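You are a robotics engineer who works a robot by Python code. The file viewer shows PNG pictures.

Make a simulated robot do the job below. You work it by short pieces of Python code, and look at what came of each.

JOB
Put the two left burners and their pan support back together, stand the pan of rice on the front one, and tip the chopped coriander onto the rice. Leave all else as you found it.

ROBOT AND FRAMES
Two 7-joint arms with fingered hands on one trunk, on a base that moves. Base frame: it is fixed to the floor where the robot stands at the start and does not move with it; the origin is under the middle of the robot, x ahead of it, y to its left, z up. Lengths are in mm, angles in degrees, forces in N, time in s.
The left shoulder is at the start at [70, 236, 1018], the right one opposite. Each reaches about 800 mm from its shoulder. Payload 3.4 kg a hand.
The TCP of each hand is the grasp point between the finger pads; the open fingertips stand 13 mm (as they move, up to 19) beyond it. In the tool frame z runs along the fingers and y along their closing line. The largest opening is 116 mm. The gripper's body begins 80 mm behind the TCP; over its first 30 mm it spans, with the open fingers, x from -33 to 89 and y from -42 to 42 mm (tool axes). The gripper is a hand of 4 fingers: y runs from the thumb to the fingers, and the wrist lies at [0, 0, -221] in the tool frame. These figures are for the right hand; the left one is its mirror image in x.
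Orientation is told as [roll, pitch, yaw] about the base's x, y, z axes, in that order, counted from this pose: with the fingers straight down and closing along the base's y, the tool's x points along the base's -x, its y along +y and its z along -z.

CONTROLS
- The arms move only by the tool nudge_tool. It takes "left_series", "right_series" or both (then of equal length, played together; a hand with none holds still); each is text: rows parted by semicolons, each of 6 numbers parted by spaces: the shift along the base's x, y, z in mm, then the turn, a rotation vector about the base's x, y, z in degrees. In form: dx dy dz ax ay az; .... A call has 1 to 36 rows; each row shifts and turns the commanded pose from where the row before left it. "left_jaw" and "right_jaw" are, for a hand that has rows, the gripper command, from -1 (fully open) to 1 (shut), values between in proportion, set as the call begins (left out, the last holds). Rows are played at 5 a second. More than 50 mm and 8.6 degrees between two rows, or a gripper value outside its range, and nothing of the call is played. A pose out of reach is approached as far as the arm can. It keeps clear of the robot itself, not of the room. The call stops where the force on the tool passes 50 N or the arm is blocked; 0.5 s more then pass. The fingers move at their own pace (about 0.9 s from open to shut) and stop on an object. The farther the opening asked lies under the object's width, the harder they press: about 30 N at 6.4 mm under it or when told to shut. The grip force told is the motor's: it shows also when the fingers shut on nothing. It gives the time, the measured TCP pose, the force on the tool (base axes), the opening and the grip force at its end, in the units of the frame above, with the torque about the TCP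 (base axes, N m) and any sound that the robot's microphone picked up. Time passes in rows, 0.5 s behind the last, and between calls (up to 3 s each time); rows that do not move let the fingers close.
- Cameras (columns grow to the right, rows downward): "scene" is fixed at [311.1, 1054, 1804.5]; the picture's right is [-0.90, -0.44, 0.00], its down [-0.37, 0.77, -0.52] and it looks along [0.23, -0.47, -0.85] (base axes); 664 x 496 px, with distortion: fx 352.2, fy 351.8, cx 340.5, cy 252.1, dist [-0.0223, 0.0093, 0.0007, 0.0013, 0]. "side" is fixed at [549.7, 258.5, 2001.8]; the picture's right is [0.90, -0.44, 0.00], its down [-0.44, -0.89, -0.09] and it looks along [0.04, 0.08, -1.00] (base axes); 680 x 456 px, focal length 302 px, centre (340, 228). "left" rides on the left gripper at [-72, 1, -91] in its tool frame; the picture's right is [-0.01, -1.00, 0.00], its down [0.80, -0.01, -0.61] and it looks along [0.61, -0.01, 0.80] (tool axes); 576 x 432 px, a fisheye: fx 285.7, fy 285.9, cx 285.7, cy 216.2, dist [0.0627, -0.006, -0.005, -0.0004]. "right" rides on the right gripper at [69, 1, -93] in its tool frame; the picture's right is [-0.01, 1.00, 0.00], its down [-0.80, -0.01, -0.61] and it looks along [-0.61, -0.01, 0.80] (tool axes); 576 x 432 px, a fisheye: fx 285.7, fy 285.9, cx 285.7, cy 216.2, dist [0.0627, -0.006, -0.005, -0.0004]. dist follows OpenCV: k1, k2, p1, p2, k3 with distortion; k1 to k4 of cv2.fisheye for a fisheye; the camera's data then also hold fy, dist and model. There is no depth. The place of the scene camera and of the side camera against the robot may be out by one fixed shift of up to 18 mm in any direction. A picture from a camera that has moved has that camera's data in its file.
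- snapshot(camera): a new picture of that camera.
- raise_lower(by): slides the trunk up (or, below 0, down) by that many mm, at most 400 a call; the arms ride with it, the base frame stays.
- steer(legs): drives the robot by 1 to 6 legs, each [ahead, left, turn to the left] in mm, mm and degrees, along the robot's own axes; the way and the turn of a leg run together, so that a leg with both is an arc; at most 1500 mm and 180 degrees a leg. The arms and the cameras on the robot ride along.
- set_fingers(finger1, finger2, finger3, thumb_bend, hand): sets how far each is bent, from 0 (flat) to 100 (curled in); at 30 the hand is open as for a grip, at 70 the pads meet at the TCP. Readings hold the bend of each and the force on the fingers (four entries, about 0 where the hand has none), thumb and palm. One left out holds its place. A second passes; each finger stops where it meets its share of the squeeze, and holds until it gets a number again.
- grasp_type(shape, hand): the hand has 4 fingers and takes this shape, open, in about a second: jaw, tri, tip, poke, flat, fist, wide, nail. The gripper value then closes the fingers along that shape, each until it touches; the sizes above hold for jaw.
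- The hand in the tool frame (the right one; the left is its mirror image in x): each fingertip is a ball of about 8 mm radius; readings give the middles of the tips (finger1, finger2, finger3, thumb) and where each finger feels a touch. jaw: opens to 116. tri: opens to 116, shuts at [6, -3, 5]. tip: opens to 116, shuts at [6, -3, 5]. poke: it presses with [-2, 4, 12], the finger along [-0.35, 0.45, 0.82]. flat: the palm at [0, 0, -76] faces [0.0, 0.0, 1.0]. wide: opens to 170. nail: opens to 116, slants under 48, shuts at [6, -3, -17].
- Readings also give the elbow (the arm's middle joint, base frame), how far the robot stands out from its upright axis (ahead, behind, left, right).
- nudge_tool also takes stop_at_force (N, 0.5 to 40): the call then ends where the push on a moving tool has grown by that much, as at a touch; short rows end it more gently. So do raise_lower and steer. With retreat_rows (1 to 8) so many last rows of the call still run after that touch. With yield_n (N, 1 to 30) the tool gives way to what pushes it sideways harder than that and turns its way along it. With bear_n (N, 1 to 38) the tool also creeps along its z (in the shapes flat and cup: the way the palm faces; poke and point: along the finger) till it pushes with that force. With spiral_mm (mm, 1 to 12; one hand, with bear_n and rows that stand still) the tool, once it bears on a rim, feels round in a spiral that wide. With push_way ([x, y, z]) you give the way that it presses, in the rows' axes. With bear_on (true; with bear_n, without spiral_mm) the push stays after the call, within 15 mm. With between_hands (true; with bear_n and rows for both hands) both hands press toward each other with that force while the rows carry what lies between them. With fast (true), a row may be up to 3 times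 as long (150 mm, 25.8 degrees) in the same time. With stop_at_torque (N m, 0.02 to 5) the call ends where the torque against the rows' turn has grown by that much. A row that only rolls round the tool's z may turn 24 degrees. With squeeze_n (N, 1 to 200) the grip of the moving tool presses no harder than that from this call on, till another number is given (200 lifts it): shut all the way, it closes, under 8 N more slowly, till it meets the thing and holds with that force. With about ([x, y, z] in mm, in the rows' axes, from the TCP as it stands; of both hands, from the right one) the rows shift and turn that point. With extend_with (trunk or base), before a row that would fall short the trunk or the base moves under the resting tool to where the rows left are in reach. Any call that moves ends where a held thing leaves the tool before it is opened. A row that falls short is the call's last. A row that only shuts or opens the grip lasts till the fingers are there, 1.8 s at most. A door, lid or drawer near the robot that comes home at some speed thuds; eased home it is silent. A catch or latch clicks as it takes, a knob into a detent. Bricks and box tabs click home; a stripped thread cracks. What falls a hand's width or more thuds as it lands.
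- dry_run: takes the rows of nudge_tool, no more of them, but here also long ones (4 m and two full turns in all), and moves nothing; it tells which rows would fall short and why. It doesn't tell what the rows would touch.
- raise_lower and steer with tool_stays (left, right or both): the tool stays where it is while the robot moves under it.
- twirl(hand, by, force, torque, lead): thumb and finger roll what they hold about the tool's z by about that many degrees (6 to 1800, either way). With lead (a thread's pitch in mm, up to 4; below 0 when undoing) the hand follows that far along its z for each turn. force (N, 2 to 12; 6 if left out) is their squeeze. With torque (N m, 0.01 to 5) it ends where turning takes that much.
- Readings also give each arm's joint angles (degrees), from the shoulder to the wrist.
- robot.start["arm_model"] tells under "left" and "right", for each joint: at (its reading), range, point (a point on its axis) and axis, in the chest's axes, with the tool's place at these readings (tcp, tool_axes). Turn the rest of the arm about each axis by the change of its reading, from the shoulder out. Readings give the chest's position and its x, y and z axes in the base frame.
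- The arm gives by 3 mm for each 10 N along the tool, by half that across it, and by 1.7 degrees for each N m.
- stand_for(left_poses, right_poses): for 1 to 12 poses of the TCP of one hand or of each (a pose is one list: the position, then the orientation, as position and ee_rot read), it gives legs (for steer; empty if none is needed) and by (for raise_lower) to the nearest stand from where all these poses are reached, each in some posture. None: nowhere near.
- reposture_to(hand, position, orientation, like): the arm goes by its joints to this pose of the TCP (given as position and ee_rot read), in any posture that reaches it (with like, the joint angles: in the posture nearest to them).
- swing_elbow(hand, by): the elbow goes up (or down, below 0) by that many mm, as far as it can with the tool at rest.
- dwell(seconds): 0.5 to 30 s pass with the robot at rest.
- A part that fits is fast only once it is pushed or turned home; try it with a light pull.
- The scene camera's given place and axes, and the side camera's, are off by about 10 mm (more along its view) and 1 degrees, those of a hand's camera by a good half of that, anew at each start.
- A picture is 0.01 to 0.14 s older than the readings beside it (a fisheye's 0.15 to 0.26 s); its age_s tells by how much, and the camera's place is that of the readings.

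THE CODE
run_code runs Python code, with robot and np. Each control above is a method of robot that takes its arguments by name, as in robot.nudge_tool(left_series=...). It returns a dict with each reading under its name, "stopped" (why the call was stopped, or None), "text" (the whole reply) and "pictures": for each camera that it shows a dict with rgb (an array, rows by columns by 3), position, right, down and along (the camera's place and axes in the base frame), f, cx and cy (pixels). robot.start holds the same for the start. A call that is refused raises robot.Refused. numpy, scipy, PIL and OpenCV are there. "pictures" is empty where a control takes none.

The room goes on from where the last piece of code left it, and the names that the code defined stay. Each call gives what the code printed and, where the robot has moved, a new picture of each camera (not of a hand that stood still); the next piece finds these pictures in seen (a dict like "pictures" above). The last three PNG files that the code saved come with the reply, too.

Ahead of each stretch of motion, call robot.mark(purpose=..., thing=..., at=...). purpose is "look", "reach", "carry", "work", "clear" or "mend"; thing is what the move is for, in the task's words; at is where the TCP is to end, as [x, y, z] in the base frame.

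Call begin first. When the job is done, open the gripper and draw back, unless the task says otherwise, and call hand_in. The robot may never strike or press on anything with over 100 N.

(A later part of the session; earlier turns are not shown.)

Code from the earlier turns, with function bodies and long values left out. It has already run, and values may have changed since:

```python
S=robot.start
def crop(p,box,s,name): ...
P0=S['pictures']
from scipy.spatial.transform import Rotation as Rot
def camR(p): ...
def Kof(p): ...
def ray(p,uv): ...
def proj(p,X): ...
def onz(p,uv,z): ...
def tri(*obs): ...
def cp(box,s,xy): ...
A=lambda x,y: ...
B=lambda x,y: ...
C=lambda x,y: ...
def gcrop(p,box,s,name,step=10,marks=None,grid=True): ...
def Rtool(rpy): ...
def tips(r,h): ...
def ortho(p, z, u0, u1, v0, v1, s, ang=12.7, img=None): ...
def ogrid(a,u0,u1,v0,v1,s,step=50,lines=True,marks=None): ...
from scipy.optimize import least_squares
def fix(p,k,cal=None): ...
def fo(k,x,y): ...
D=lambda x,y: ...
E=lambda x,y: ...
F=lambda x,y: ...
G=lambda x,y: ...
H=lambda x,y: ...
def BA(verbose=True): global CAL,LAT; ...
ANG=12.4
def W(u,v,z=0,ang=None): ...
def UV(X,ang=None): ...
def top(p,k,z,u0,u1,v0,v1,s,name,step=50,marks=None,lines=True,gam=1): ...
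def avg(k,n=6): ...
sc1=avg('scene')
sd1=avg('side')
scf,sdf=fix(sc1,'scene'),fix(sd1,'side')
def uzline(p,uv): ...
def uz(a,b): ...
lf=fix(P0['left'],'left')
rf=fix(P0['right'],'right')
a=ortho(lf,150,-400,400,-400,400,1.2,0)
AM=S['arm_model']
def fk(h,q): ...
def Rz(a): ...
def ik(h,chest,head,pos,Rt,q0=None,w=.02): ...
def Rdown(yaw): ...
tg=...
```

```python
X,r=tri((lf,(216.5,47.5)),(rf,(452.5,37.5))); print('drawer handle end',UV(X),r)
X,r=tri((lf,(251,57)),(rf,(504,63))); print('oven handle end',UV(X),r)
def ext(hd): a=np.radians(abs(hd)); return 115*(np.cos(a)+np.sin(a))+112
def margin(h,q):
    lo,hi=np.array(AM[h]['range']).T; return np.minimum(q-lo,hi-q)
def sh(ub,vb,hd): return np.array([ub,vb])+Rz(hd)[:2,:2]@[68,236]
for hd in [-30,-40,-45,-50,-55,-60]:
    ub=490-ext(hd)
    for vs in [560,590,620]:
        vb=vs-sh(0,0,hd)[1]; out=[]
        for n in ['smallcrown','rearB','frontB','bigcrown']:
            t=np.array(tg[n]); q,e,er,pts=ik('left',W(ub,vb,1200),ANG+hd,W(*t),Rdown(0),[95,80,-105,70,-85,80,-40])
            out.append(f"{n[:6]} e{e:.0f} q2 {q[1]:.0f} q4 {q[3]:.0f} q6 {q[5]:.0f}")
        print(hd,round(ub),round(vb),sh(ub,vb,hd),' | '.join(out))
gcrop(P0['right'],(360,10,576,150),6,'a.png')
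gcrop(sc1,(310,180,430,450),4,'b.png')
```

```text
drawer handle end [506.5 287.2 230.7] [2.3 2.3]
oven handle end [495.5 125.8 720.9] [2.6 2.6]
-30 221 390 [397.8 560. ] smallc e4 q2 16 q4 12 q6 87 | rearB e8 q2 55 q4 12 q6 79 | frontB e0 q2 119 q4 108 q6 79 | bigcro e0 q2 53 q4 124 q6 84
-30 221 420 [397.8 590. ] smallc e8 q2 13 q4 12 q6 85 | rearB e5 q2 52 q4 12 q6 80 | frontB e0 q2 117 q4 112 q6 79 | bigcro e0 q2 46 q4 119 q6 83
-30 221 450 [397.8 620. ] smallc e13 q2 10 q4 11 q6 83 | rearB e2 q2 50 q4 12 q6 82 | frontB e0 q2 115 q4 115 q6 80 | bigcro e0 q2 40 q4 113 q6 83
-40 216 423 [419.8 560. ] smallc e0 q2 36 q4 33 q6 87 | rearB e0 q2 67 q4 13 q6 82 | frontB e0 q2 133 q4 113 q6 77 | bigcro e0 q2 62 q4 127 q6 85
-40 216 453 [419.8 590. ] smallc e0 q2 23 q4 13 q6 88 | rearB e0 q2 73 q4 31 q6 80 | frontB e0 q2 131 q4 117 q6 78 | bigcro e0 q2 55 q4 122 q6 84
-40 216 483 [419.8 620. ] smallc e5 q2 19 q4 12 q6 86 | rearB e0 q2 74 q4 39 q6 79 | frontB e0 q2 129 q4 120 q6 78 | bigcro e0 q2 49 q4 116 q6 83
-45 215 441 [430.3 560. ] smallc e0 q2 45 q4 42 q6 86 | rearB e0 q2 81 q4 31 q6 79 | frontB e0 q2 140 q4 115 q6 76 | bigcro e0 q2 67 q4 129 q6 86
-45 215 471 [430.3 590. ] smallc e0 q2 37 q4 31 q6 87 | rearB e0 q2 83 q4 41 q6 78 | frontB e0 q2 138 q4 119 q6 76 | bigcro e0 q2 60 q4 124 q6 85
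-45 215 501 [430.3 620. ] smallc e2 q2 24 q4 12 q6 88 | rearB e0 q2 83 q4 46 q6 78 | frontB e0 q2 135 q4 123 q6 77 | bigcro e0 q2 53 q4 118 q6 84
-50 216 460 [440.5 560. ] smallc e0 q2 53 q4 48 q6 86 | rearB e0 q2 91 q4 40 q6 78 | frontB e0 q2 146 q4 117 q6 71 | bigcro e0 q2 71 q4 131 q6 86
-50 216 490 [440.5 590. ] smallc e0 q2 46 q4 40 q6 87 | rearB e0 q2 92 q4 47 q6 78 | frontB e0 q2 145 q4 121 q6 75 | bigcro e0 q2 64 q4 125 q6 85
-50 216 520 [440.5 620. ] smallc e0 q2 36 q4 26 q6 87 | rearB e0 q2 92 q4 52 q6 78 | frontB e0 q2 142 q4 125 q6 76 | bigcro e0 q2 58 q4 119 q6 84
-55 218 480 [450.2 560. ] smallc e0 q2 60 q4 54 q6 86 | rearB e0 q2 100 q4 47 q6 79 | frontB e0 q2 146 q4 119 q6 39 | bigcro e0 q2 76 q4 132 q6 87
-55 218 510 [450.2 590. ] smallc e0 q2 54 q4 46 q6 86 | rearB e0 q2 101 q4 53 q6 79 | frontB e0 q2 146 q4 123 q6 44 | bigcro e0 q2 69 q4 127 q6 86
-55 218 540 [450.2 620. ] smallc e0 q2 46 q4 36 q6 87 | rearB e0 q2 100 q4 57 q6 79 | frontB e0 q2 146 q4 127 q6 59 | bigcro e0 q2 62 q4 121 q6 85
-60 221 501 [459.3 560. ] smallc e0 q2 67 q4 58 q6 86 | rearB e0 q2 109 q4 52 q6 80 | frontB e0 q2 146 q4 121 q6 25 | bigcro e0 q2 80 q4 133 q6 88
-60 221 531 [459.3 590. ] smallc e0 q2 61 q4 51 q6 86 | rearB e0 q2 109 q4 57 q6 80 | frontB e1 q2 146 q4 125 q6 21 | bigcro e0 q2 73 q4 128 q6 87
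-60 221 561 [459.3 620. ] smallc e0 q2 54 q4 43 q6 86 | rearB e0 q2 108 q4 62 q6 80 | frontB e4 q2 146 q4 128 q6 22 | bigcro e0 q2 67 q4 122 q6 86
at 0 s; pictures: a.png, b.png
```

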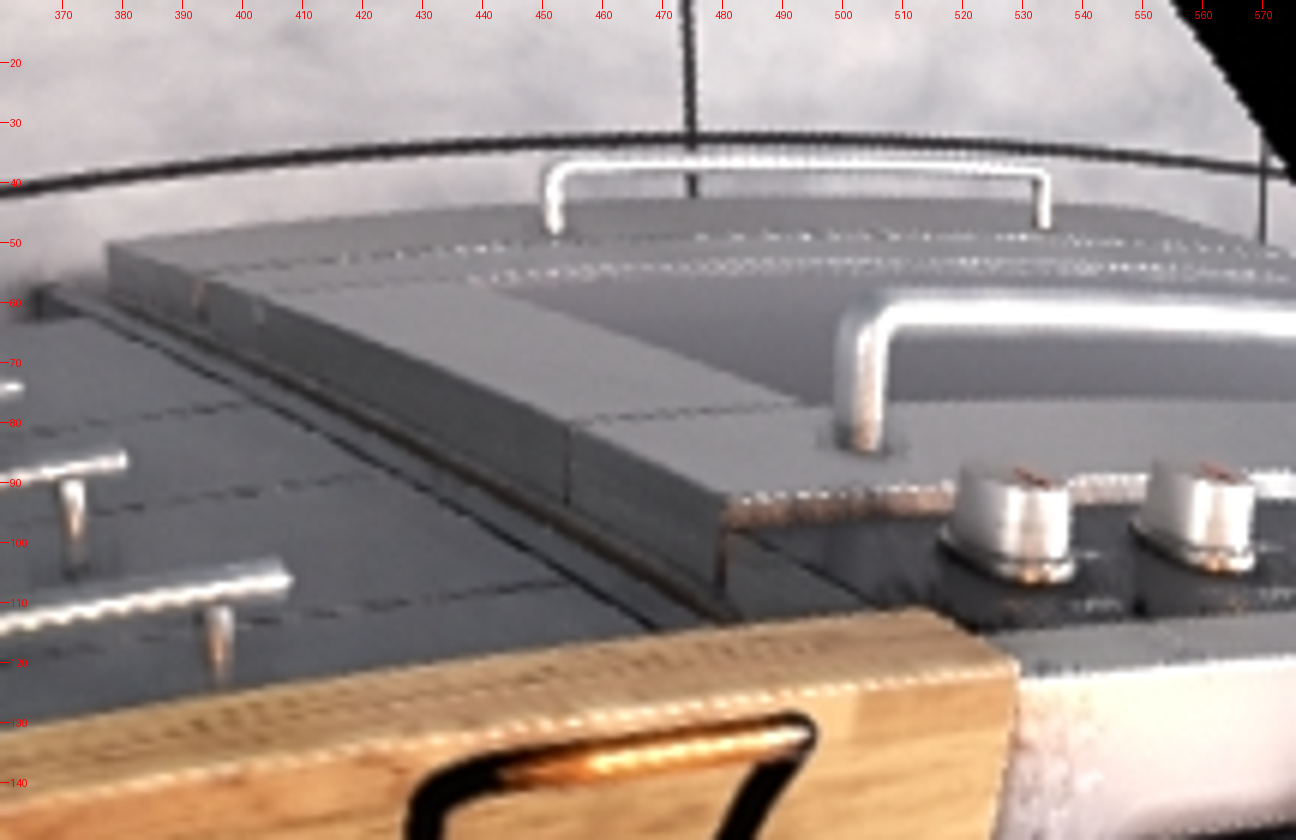

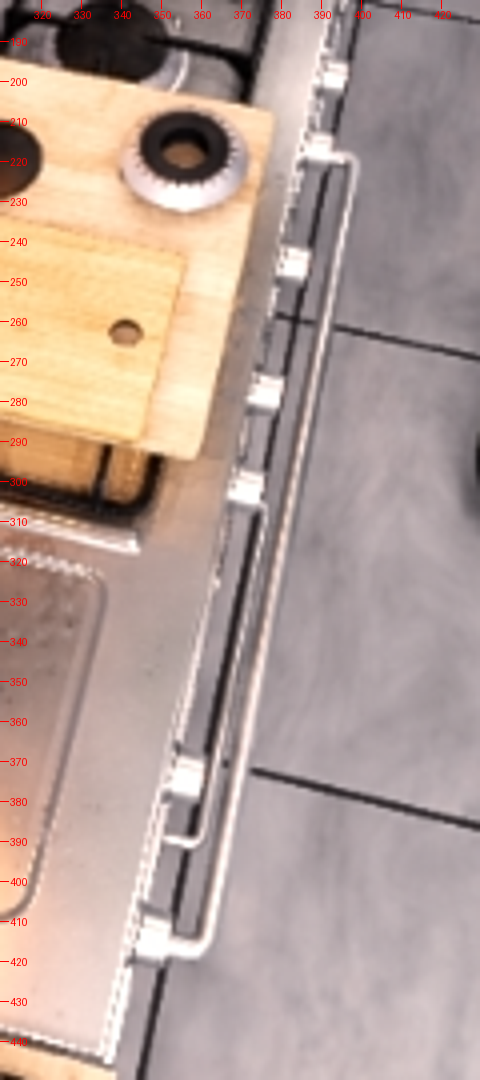

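```python
LAST=S
def rep(r,hs=('left',)):
    global LAST; LAST=r
    print('t',r['time'],'stopped:',r['stopped'],'| base',r.get('robot x, y, heading'),'chest',UV(r['chest position']))
    for h in hs:
        print(' ',h,'uvz',UV(r[h+'_position']),'rot',np.array(r[h+'_ee_rot'])-[0,0,ANG],'F',UV(r[h+'_force']),'M',UV(r[h+'_moment']).round(2).tolist(),'open',r[h+'_opening'],'grip',r[h+'_grasp_force'],'\n    q',r[h+'_joint angles'],'elbow',UV(r[h+'_elbow']),'ff',r[h+'_finger forces'])
    for l in r['text'].split('\n'):
        if not (l.startswith(('left_','right_','time','trunk travel','robot x','stands out','chest '))): print('  >',l)
    return r
def leg_to(u,v,hd):
    x,y,h=LAST['robot x, y, heading']; d=Rz(-h)@(W(u,v)-[x,y,0]); th=ANG+hd-h
    k=1 if abs(th)<1e-3 else np.radians(th/2)/np.sin(np.radians(th/2))
    a=Rz(-th/2)@d*k; return [round(float(a[0]),1),round(float(a[1]),1),round(float(th),1)]
print(leg_to(205,468,-50))
robot.mark(purpose='reach',thing='large burner crown',at=W(633,339,985).tolist())
r=rep(robot.raise_lower(by=185,tool_stays='both'),('left','right'))
r=rep(robot.steer(legs=[leg_to(205,468,-50)]),('left','right'))
print(UV(list(r['robot x, y, heading'][:2])+[0]))
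```

```text
[-68.4, 517.4, -37.8]
t 3.2 stopped: None | base [0.4, -1.7, 0.2] chest [   3.3   -1.  1200.6]
  left uvz [ 477.3   83.3 1116.6] rot [  0.    0.2 -12.4] F [ 0.2 -0.  -0.4] M [-0.01, 0.02, -0.01] open 115.7 grip 0.2 
    q [125.7, 45.8, -108.6, 103.4, -64.7, 92.3, -35.9] elbow [ 326.5  351.4 1314. ] ff [0.0, 0.1, 0.0, 0.0, 0.1, 0.0]
  right uvz [ 451.8 -307.9 1139.2] rot [  0.    0.1 -12.4] F [-0.7 -0.2 -0.8] M [0.02, 0.01, -0.01] open 115.8 grip 0.1 
    q [136.6, 33.7, -128.3, 84.8, -52.3, 86.7, 126.9] elbow [ 160.2 -412.9 1359.3] ff [0.0, 0.1, 0.1, 0.1, 0.0, 0.1]
t 6.6 stopped: None | base [100.1, 503.7, -37.2] chest [ 207.2  468.8 1199.7]
  left uvz [ 633.8  246.  1117.5] rot [  0.1   0.1 -49.8] F [ 0.5 -0.6 -0.2] M [0.01, -0.01, -0.02] open 115.7 grip 0.0 
    q [125.8, 45.8, -108.6, 103.4, -64.6, 92.3, -36.0] elbow [ 681.3  551.8 1316.4] ff [0.0, 0.1, 0.0, 0.0, 0.0, 0.1]
  right uvz [ 376.9  -48.9 1139.9] rot [  0.1   0.1 -49.9] F [-0.9 -0.7  0. ] M [-0.03, 0.02, 0.06] open 115.8 grip 0.0 
    q [136.6, 33.6, -128.3, 84.7, -52.2, 86.8, 127.0] elbow [  83.    43.9 1359.8] ff [0.0, 0.1, 0.0, 0.0, 0.0, 0.1]
[205.9 470.5   0. ]
at 7 s; pictures: scene, right, left, side
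```

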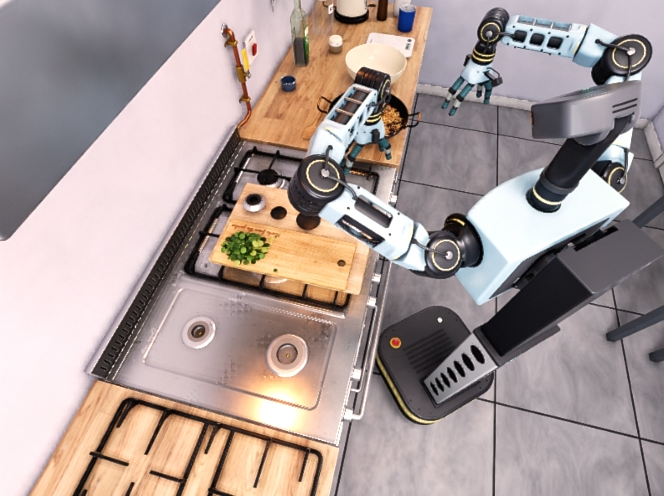

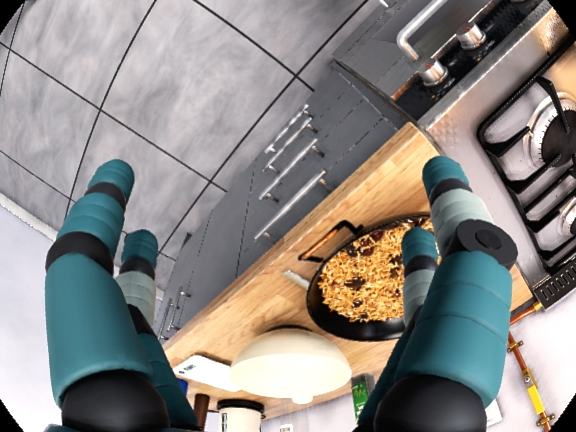

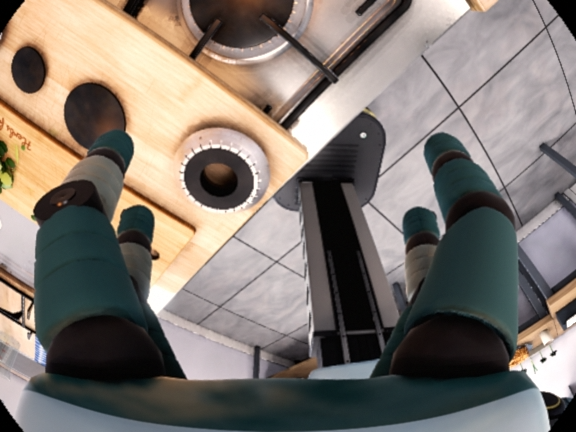

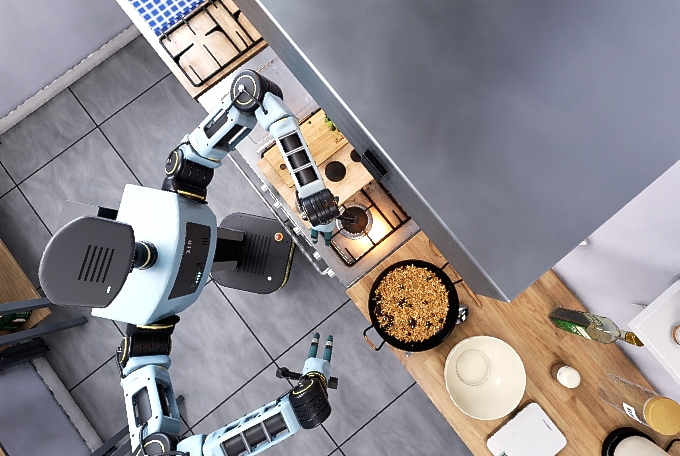

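```python
L1=avg('left'); R1=avg('right'); sc2=avg('scene'); sd2=avg('side'); r1=LAST
gcrop(L1,(0,0,340,280),4,'a.png',step=20)
top(L1,'left',960,540,920,160,520,3,'b.png',step=20)
gcrop(R1,(270,0,576,350),3.5,'c.png',step=20)
```

```text
at 7 s; pictures: a.png, b.png, c.png
```

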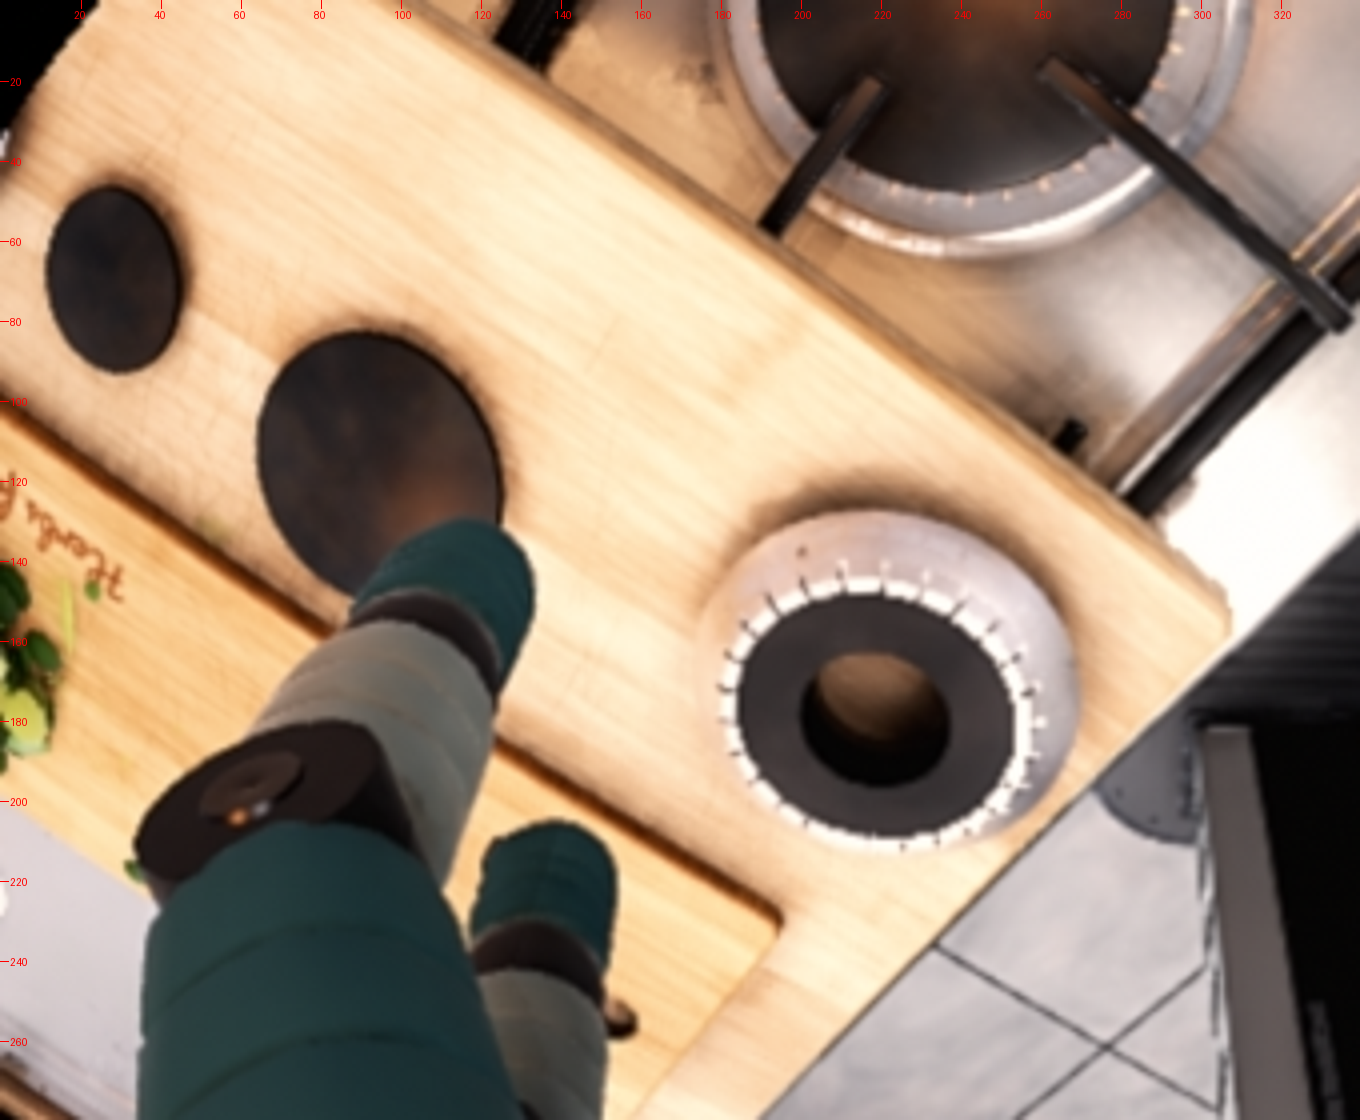

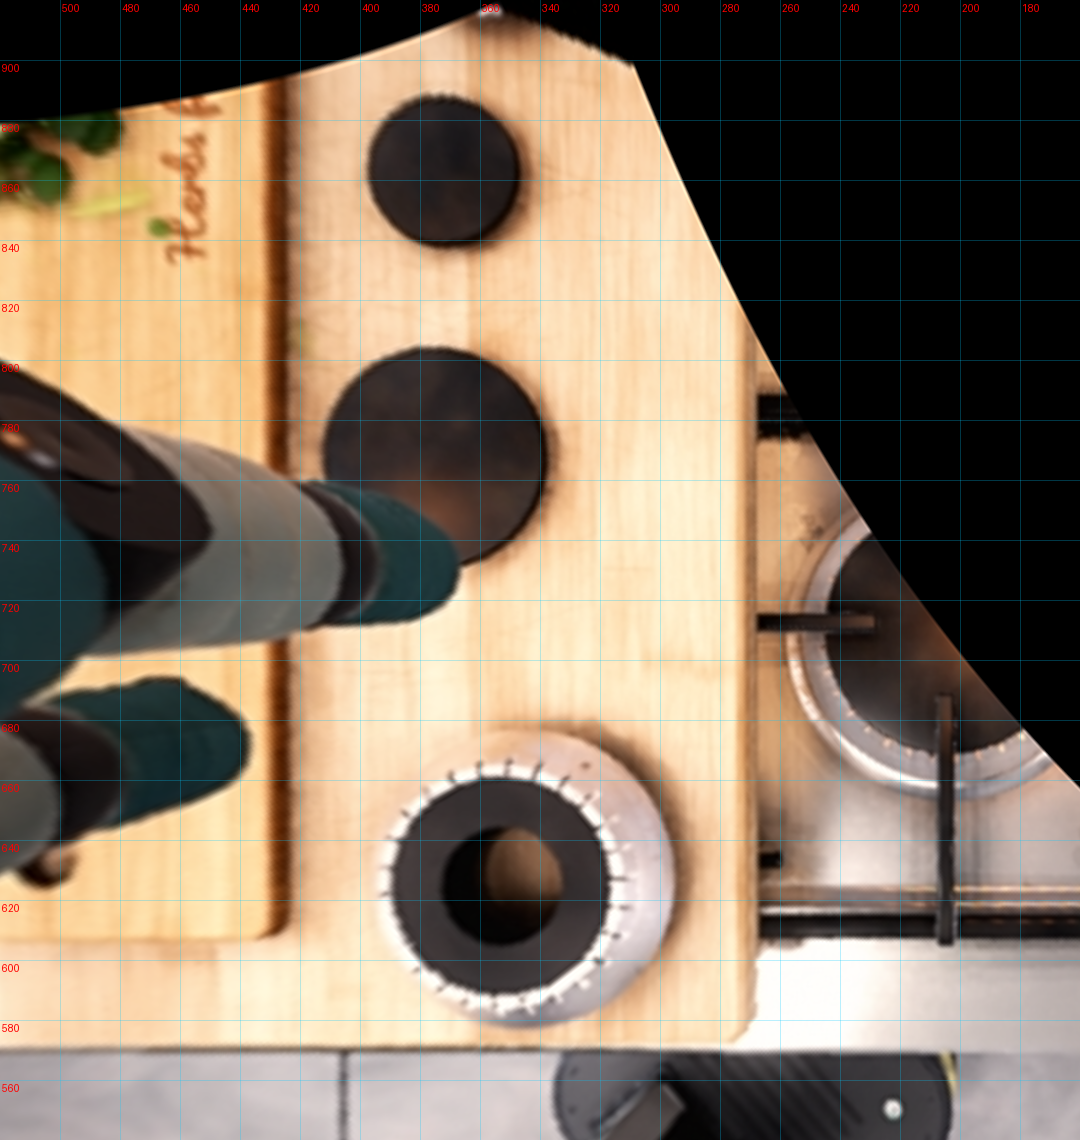

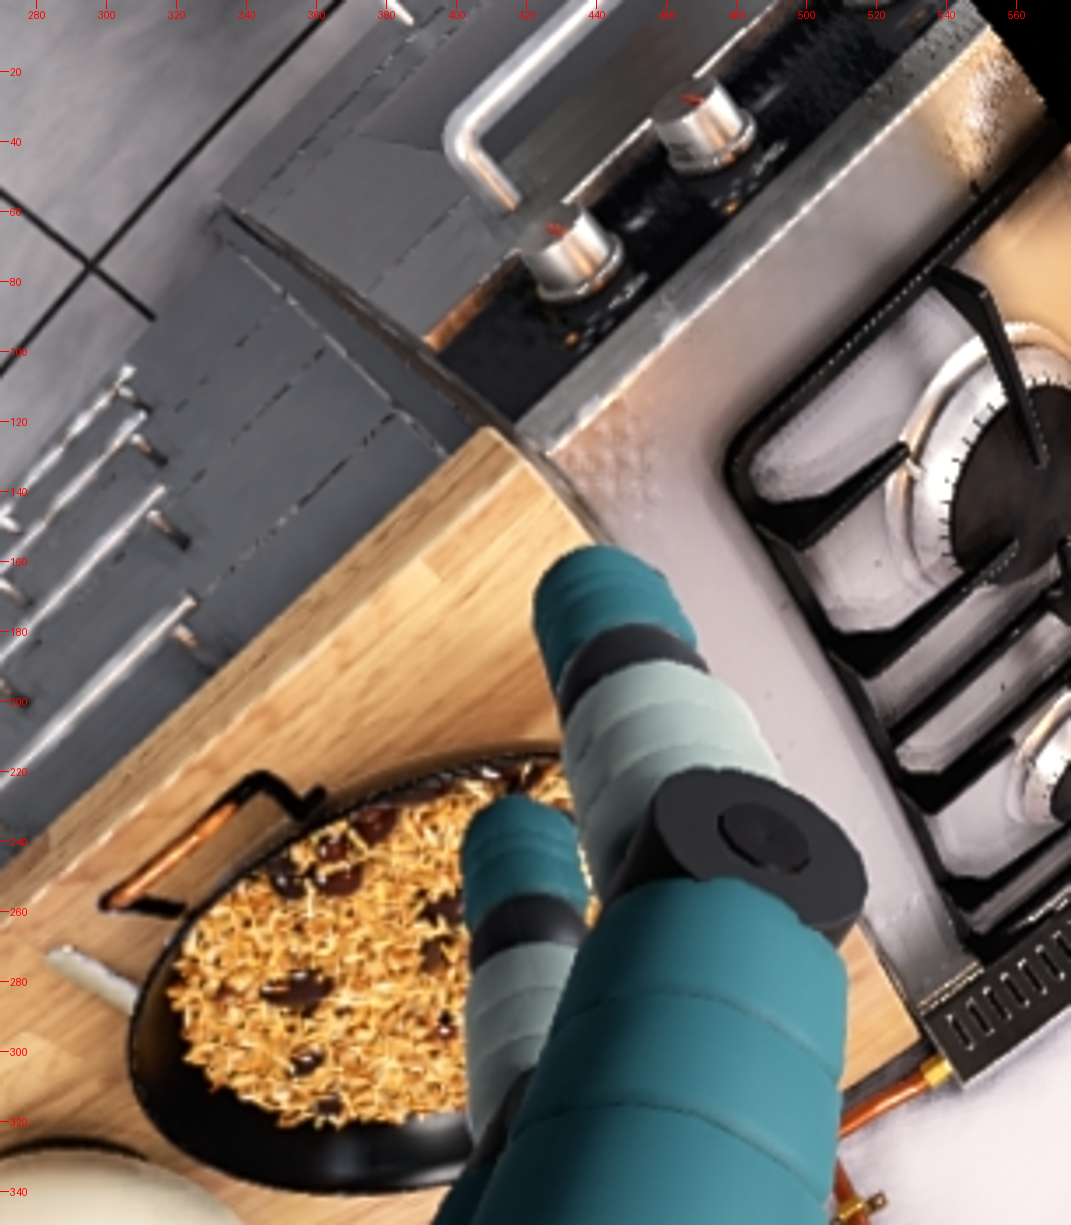

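```python
from scipy.ndimage import map_coordinates, gaussian_filter
def gray(p): return gaussian_filter(p['rgb'].astype(float).mean(2),.5)
def circ(c,th): return np.array([W(c[0]+c[3]*np.cos(t),c[1]+c[3]*np.sin(t),c[2]) for t in th])
def edges(p,c,pol,w,arc=(0,360),n=72,thr=6):
    th=np.radians(np.linspace(arc[0],arc[1],n,endpoint=False)); g=gray(p)
    a=proj(p,circ(c,th)); b=proj(p,circ(c,th+.01)); t=b-a; t/=np.linalg.norm(t,axis=1)[:,None]; nr=np.c_[t[:,1],-t[:,0]]
    o=proj(p,circ([c[0],c[1],c[2],c[3]+1],th))-a; nr*=np.sign((nr*o).sum(1))[:,None]
    s=np.arange(-w,w+.01,.1); out=[]
    for ai,ni in zip(a,nr):
        q=ai+s[:,None]*ni
        if q.min()<1 or q[:,0].max()>g.shape[1]-2 or q[:,1].max()>g.shape[0]-2: continue
        v=map_coordinates(g,[q[:,1],q[:,0]],order=3,prefilter=False); d=np.gradient(v,.1); d=d*pol if pol else abs(d)
        i=d.argmax()
        if 0<i<len(s)-1 and d[i]>thr: out.append(q[i])
    return np.array(out)
def fitc(views,c0,pol=1,w=3,fixz=False,fixr=False,it=3):
    # views: list of (fixed picture, arc)
    c=np.array(c0,float)
    for k in range(it):
        Es=[edges(p,c,pol,max(w/(k+1),1.5),arc) for p,arc in views]
        Ds=[ray(p,e) for (p,_),e in zip(views,Es)]
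        def f(x):
            r=[]
            for (p,_),d in zip(views,Ds):
                X=UV(p['position']+d*((x[2]-p['position'][2])/d[:,2])[:,None]); dist=np.linalg.norm(UV(p['position'])-x[:3])
                r.append((np.hypot(X[:,0]-x[0],X[:,1]-x[1])-x[3])*p['f']/dist)
            r.append([(x[2]-c0[2])*(100 if fixz else .01),(x[3]-c0[3])*(100 if fixr else .01)])
            return np.concatenate(r)
        s=least_squares(f,c,loss='cauchy',f_scale=.4); c=s.x
    return c,np.median(abs(s.fun)).round(2),[len(e) for e in Es]
Lf=fix(L1,'left'); scf2=fix(sc2,'scene'); sdf2=fix(sd2,'side'); full=(0,360)
print('crown top',fitc([(Lf,full),(scf,full),(sdf,full)],[627,343,982,33],1,4))
print('crown hole',fitc([(Lf,(20,160)),(Lf,(160,270))],[627,343,982,18],1,4,fixz=True))
print('crown skirt',fitc([(Lf,(200,340)),(sdf,full)],[628,343,965,47],0,3))
print('big cap',fitc([(Lf,(-120,90)),(scf,full),(sdf,full)],[768,375,960,37],1,3))
print('small cap',fitc([(Lf,full),(scf,full)],[864,372,960,25],1,3))
gcrop(sc2,(170,305,320,385),9,'a.png')
gcrop(sd1,(235,80,290,130),16,'b.png')
gcrop(sc1,(235,185,385,240),9,'c.png')
```

```text
crown top (array([628.6, 341.6, 978.8,  33.8]), np.float64(0.29), [72, 72, 72])
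crown hole (array([628.9, 339.5, 982. ,  18.1]), np.float64(0.11), [72, 63])
crown skirt (array([632.3, 328.6, 988.6,  44.1]), np.float64(0.19), [60, 57])
big cap (array([768.4, 374.7, 960.6,  36.8]), np.float64(0.26), [72, 72, 72])
small cap (array([862.7, 371.4, 960.9,  25.5]), np.float64(0.33), [71, 72])
at 7 s; pictures: a.png, b.png, c.png
```

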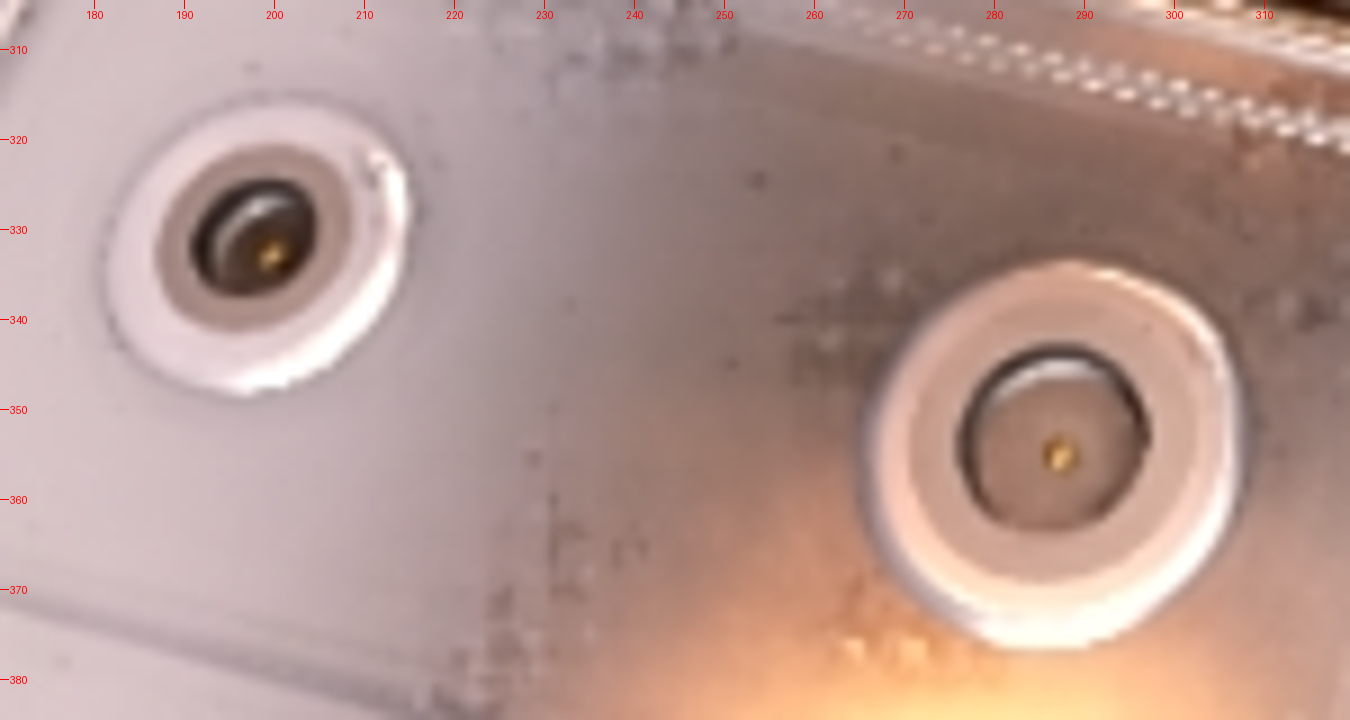

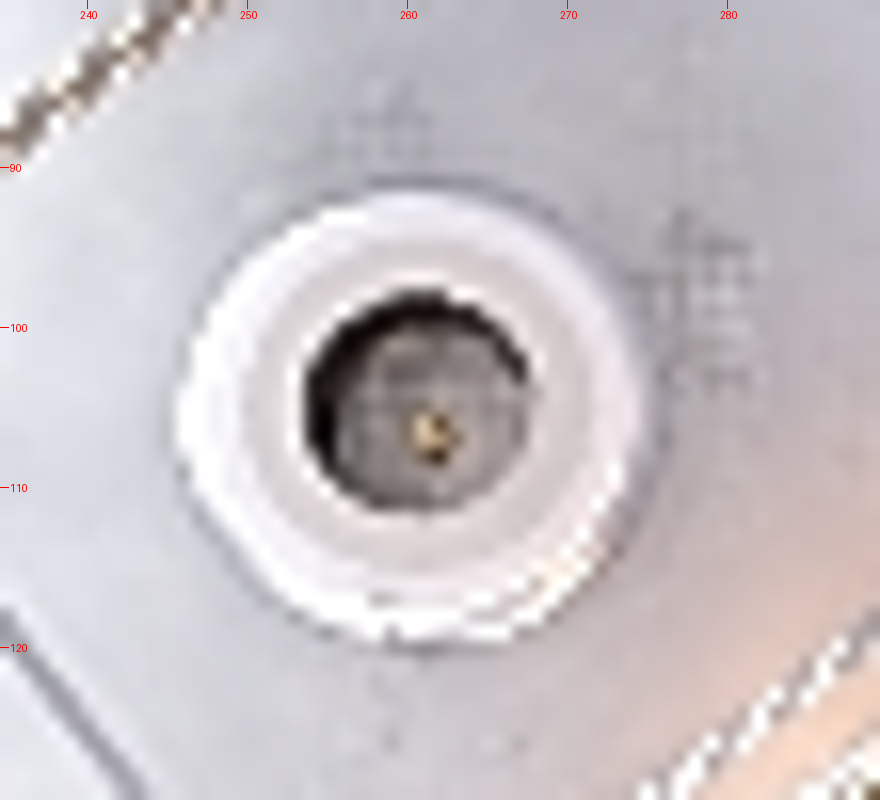

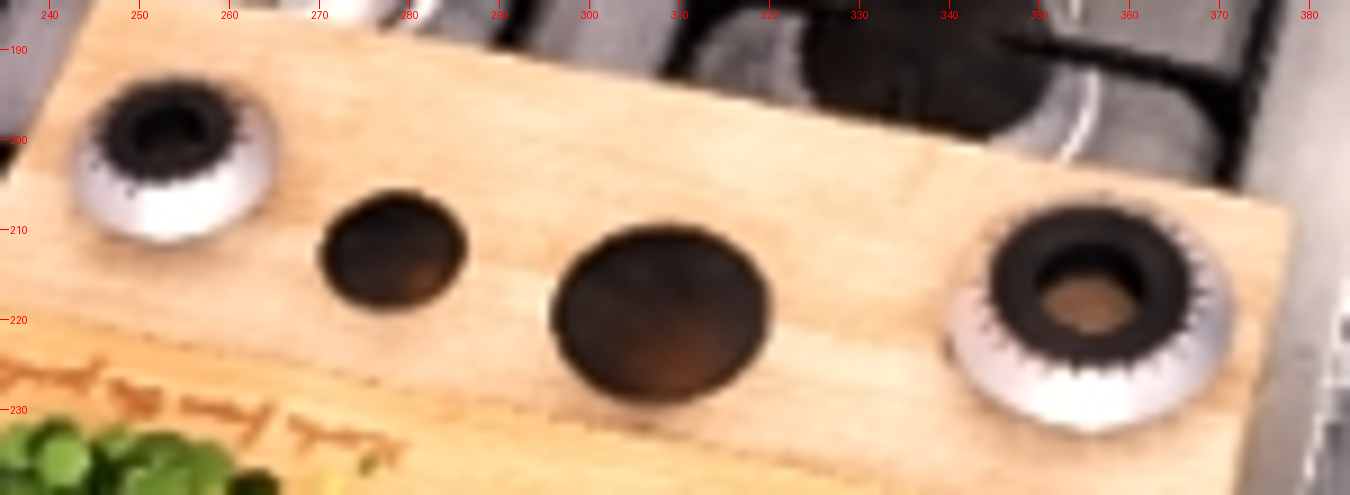

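```python
def enh(p,box,s,name,lo=None,hi=None):
    q=dict(p); a=p['rgb'].astype(float); sub=a[box[1]:box[3],box[0]:box[2]]
    lo=np.percentile(sub,2) if lo is None else lo; hi=np.percentile(sub,99.5) if hi is None else hi
    q['rgb']=(np.clip((a-lo)/(hi-lo),0,1)*255).astype(np.uint8); gcrop(q,box,s,name)
enh(L1,(160,110,285,225),9,'a.png',130,255)
enh(R1,(510,80,576,175),11,'b.png',0,255)
enh(sd1,(290,185,380,245),14,'c.png',60,255)
```

```text
at 7 s; pictures: a.png, b.png, c.png
```

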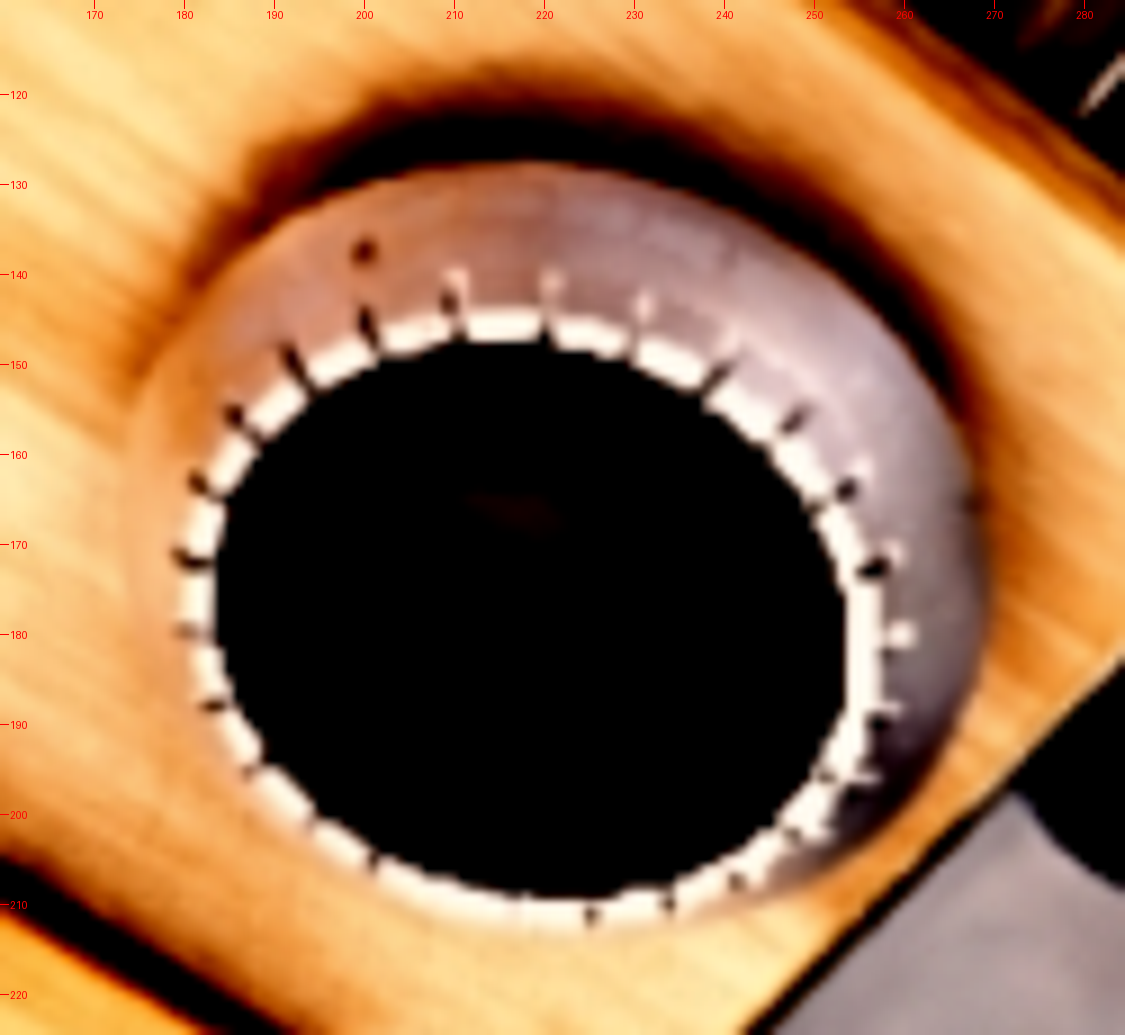

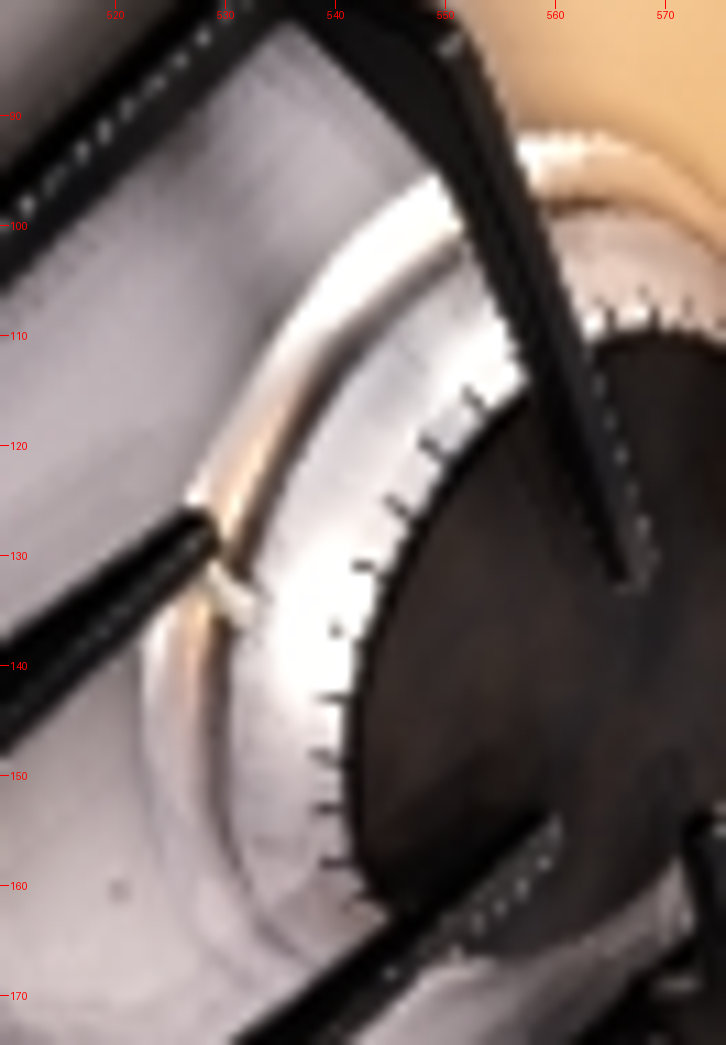

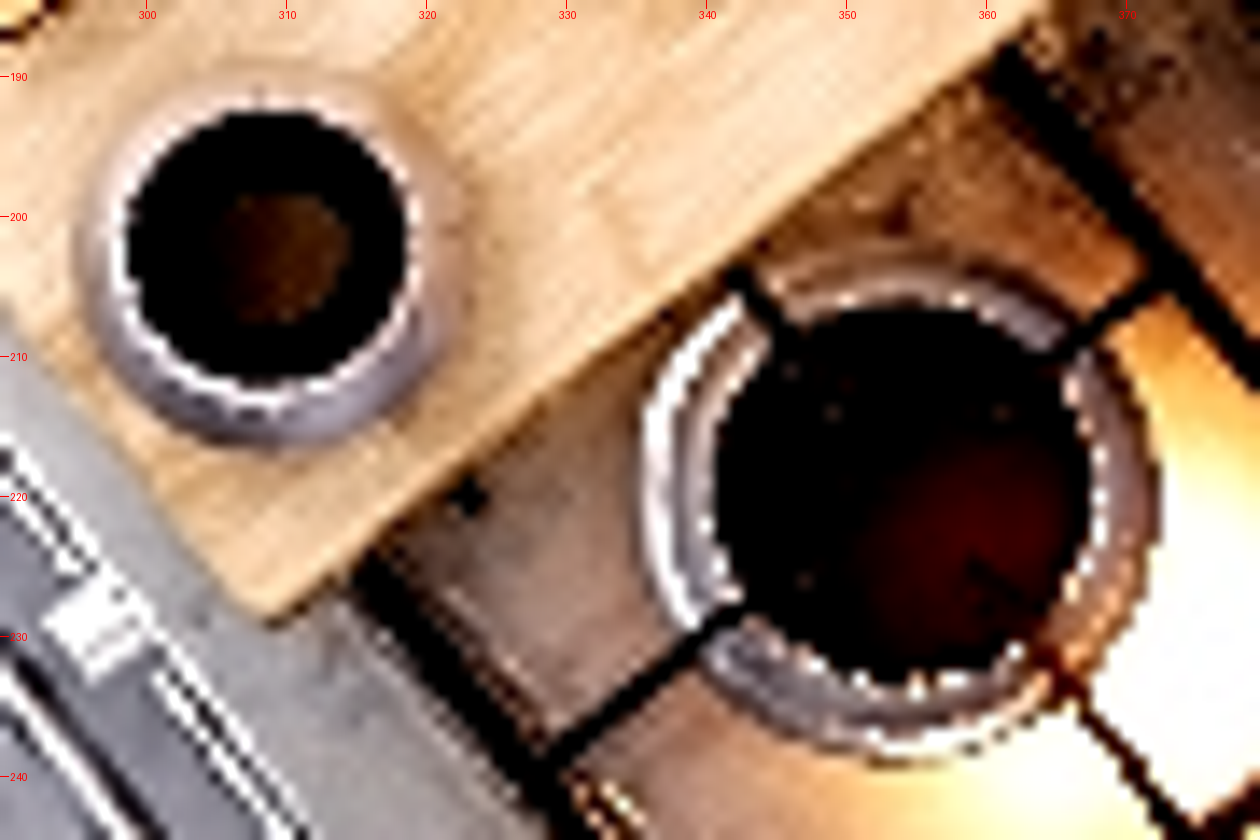

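```python
from scipy.spatial.transform import Slerp
def pose(h,r=None):
    r=r or LAST; return np.array(r[h+'_position'],float),Rtool(r[h+'_ee_rot'])
def dense(wps,blend):
    P=[np.array(w[0],float) for w in wps]; Rs=Rot.from_matrix([w[1] for w in wps]); n=len(P)
    Ls=[max(np.linalg.norm(P[i+1]-P[i]),1e-6) for i in range(n-1)]
    ts=[];ps=[]
    def lin(t): i=min(int(t),n-2); return P[i]+(P[i+1]-P[i])*(t-i)
    fa=[0]+[min(blend/Ls[i-1],.5) for i in range(1,n-1)]+[0]; fb=[0]+[min(blend/Ls[i],.5) for i in range(1,n-1)]+[0]
    for i in range(n-1):
        for t in np.linspace(i+fb[i],i+1-fa[i+1],30): ts.append(t); ps.append(lin(t))
        if i<n-2:
            t0,t1=i+1-fa[i+1],i+1+fb[i+1]; a,b,c=lin(t0),P[i+1],lin(t1)
            for s in np.linspace(0,1,22)[1:-1]:
                ps.append((1-s)**2*a+2*s*(1-s)*b+s*s*c); ts.append((1-s)**2*t0+2*s*(1-s)*(i+1)+s*s*t1)
    return np.array(ts),np.array(ps),Slerp(np.arange(n),Rs)
def plan(wps,v=40,w=8,blend=40,ease=2.,n=None):
    ts,ps,sl=dense(wps,blend); Rs=sl(np.clip(ts,0,len(wps)-1))
    c=np.maximum(np.linalg.norm(np.diff(ps,axis=0),axis=1)/v,np.degrees((Rs[1:]*Rs[:-1].inv()).magnitude())/w)+1e-9
    s=np.r_[0,np.cumsum(c)]; Tt=s[-1]
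    N=n or max(1,int(np.ceil(Tt+min(ease,Tt)*.95)))
    k=np.arange(N)+.5; wt=np.minimum(1,np.minimum(k,N-k)/max(ease,1e-3)); wt=np.r_[0,np.cumsum(wt)]/wt.sum()*Tt
    pp=np.stack([np.interp(wt,s,ps[:,i]) for i in range(3)],1); rr=sl(np.clip(np.interp(wt,s,ts),0,len(wps)-1))
    return pp,rr
def torows(pp,rr):
    d=np.diff(pp,axis=0); a=(rr[1:]*rr[:-1].inv()).as_rotvec(degrees=True); return np.c_[d,a]
def txt(rows): return '; '.join(' '.join(f'{x:.2f}' for x in r) for r in rows)
def path(h,wps,**kw):
    p,R=pose(h); L=[(p,R)]
    for w in wps:
        Rn=L[-1][1] if len(w)<4 or w[3] is None else (Rdown(w[3]) if np.isscalar(w[3]) else w[3])
        L.append((W(*w[:3]),Rn))
    return torows(*plan(L,**kw))
def go(h,wps,v=40,w=8,blend=40,ease=2.,jaw=None,hold=0,dry=False,**kw):
    rows=path(h,wps,v=v,w=w,blend=blend,ease=ease); rows=np.r_[rows,np.zeros((hold,6))]
    if dry: print(len(rows),robot.dry_run(**{h+'_series':txt(rows)})['text']); return
    a={h+'_series':txt(rows)}
    if jaw is not None: a[h+'_jaw']=jaw
    return rep(robot.nudge_tool(**a,**kw),(h,))
def jaw_for(op,mx=116): return float(np.clip(1-2*op/mx,-1,1))
def tipz(h='left'): return UV(tips(LAST,h))
go('left',[(628.6,341.6,1060,-50),(628.6,341.6,1025,-50)],dry=True)
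go('left',[(720,762,960,0)],dry=True)
go('left',[(965,762,940,0)],dry=True)
go('left',[(945,358,975,-50)],dry=True)
robot.mark(purpose='reach',thing='large burner crown',at=W(628.6,341.6,977).tolist())
r=go('left',[(628.6,341.6,1070,-50),(628.6,341.6,1025,-50)])
L2=avg('left',4); gcrop(L2,(120,40,460,300),4,'a.png',step=20)
```

```text
6 every row is in reach
left fingertips at the last pose, as now bent (base frame): [[595.0, 512.0, 1021.0], [565.0, 535.0, 1020.0], [485.0, 431.0, 1021.0], [515.0, 408.0, 1021.0]]
16 every row is in reach
left fingertips at the last pose, as now bent (base frame): [[543.0, 970.0, 956.0], [506.0, 962.0, 956.0], [535.0, 833.0, 956.0], [572.0, 841.0, 956.0]]
18 every row is in reach
left fingertips at the last pose, as now bent (base frame): [[783.0, 1022.0, 935.0], [746.0, 1014.0, 935.0], [774.0, 885.0, 936.0], [811.0, 893.0, 936.0]]
11 every row is in reach
left fingertips at the last pose, as now bent (base frame): [[901.0, 596.0, 971.0], [871.0, 620.0, 971.0], [790.0, 515.0, 971.0], [820.0, 492.0, 971.0]]
t 9.1 stopped: None | base [100.1, 503.7, -37.2] chest [ 207.9  470.  1199.1]
  left uvz [ 629.   343.4 1025.1] rot [  0.    0.1 -49.8] F [ 0.2  1.  -0.4] M [0.02, -0.01, 0.0] open 115.7 grip 0.0 
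    q [124.1, 68.0, -116.6, 128.8, -77.2, 86.6, -32.5] elbow [ 689.8  643.8 1259.2] ff [0.0, 0.0, 0.1, 0.0, 0.0, 0.1]
  > left joints allow a turn about the tool's z of: [140.0, -210.0]
at 9 s; pictures: scene, left, side, a.png
```

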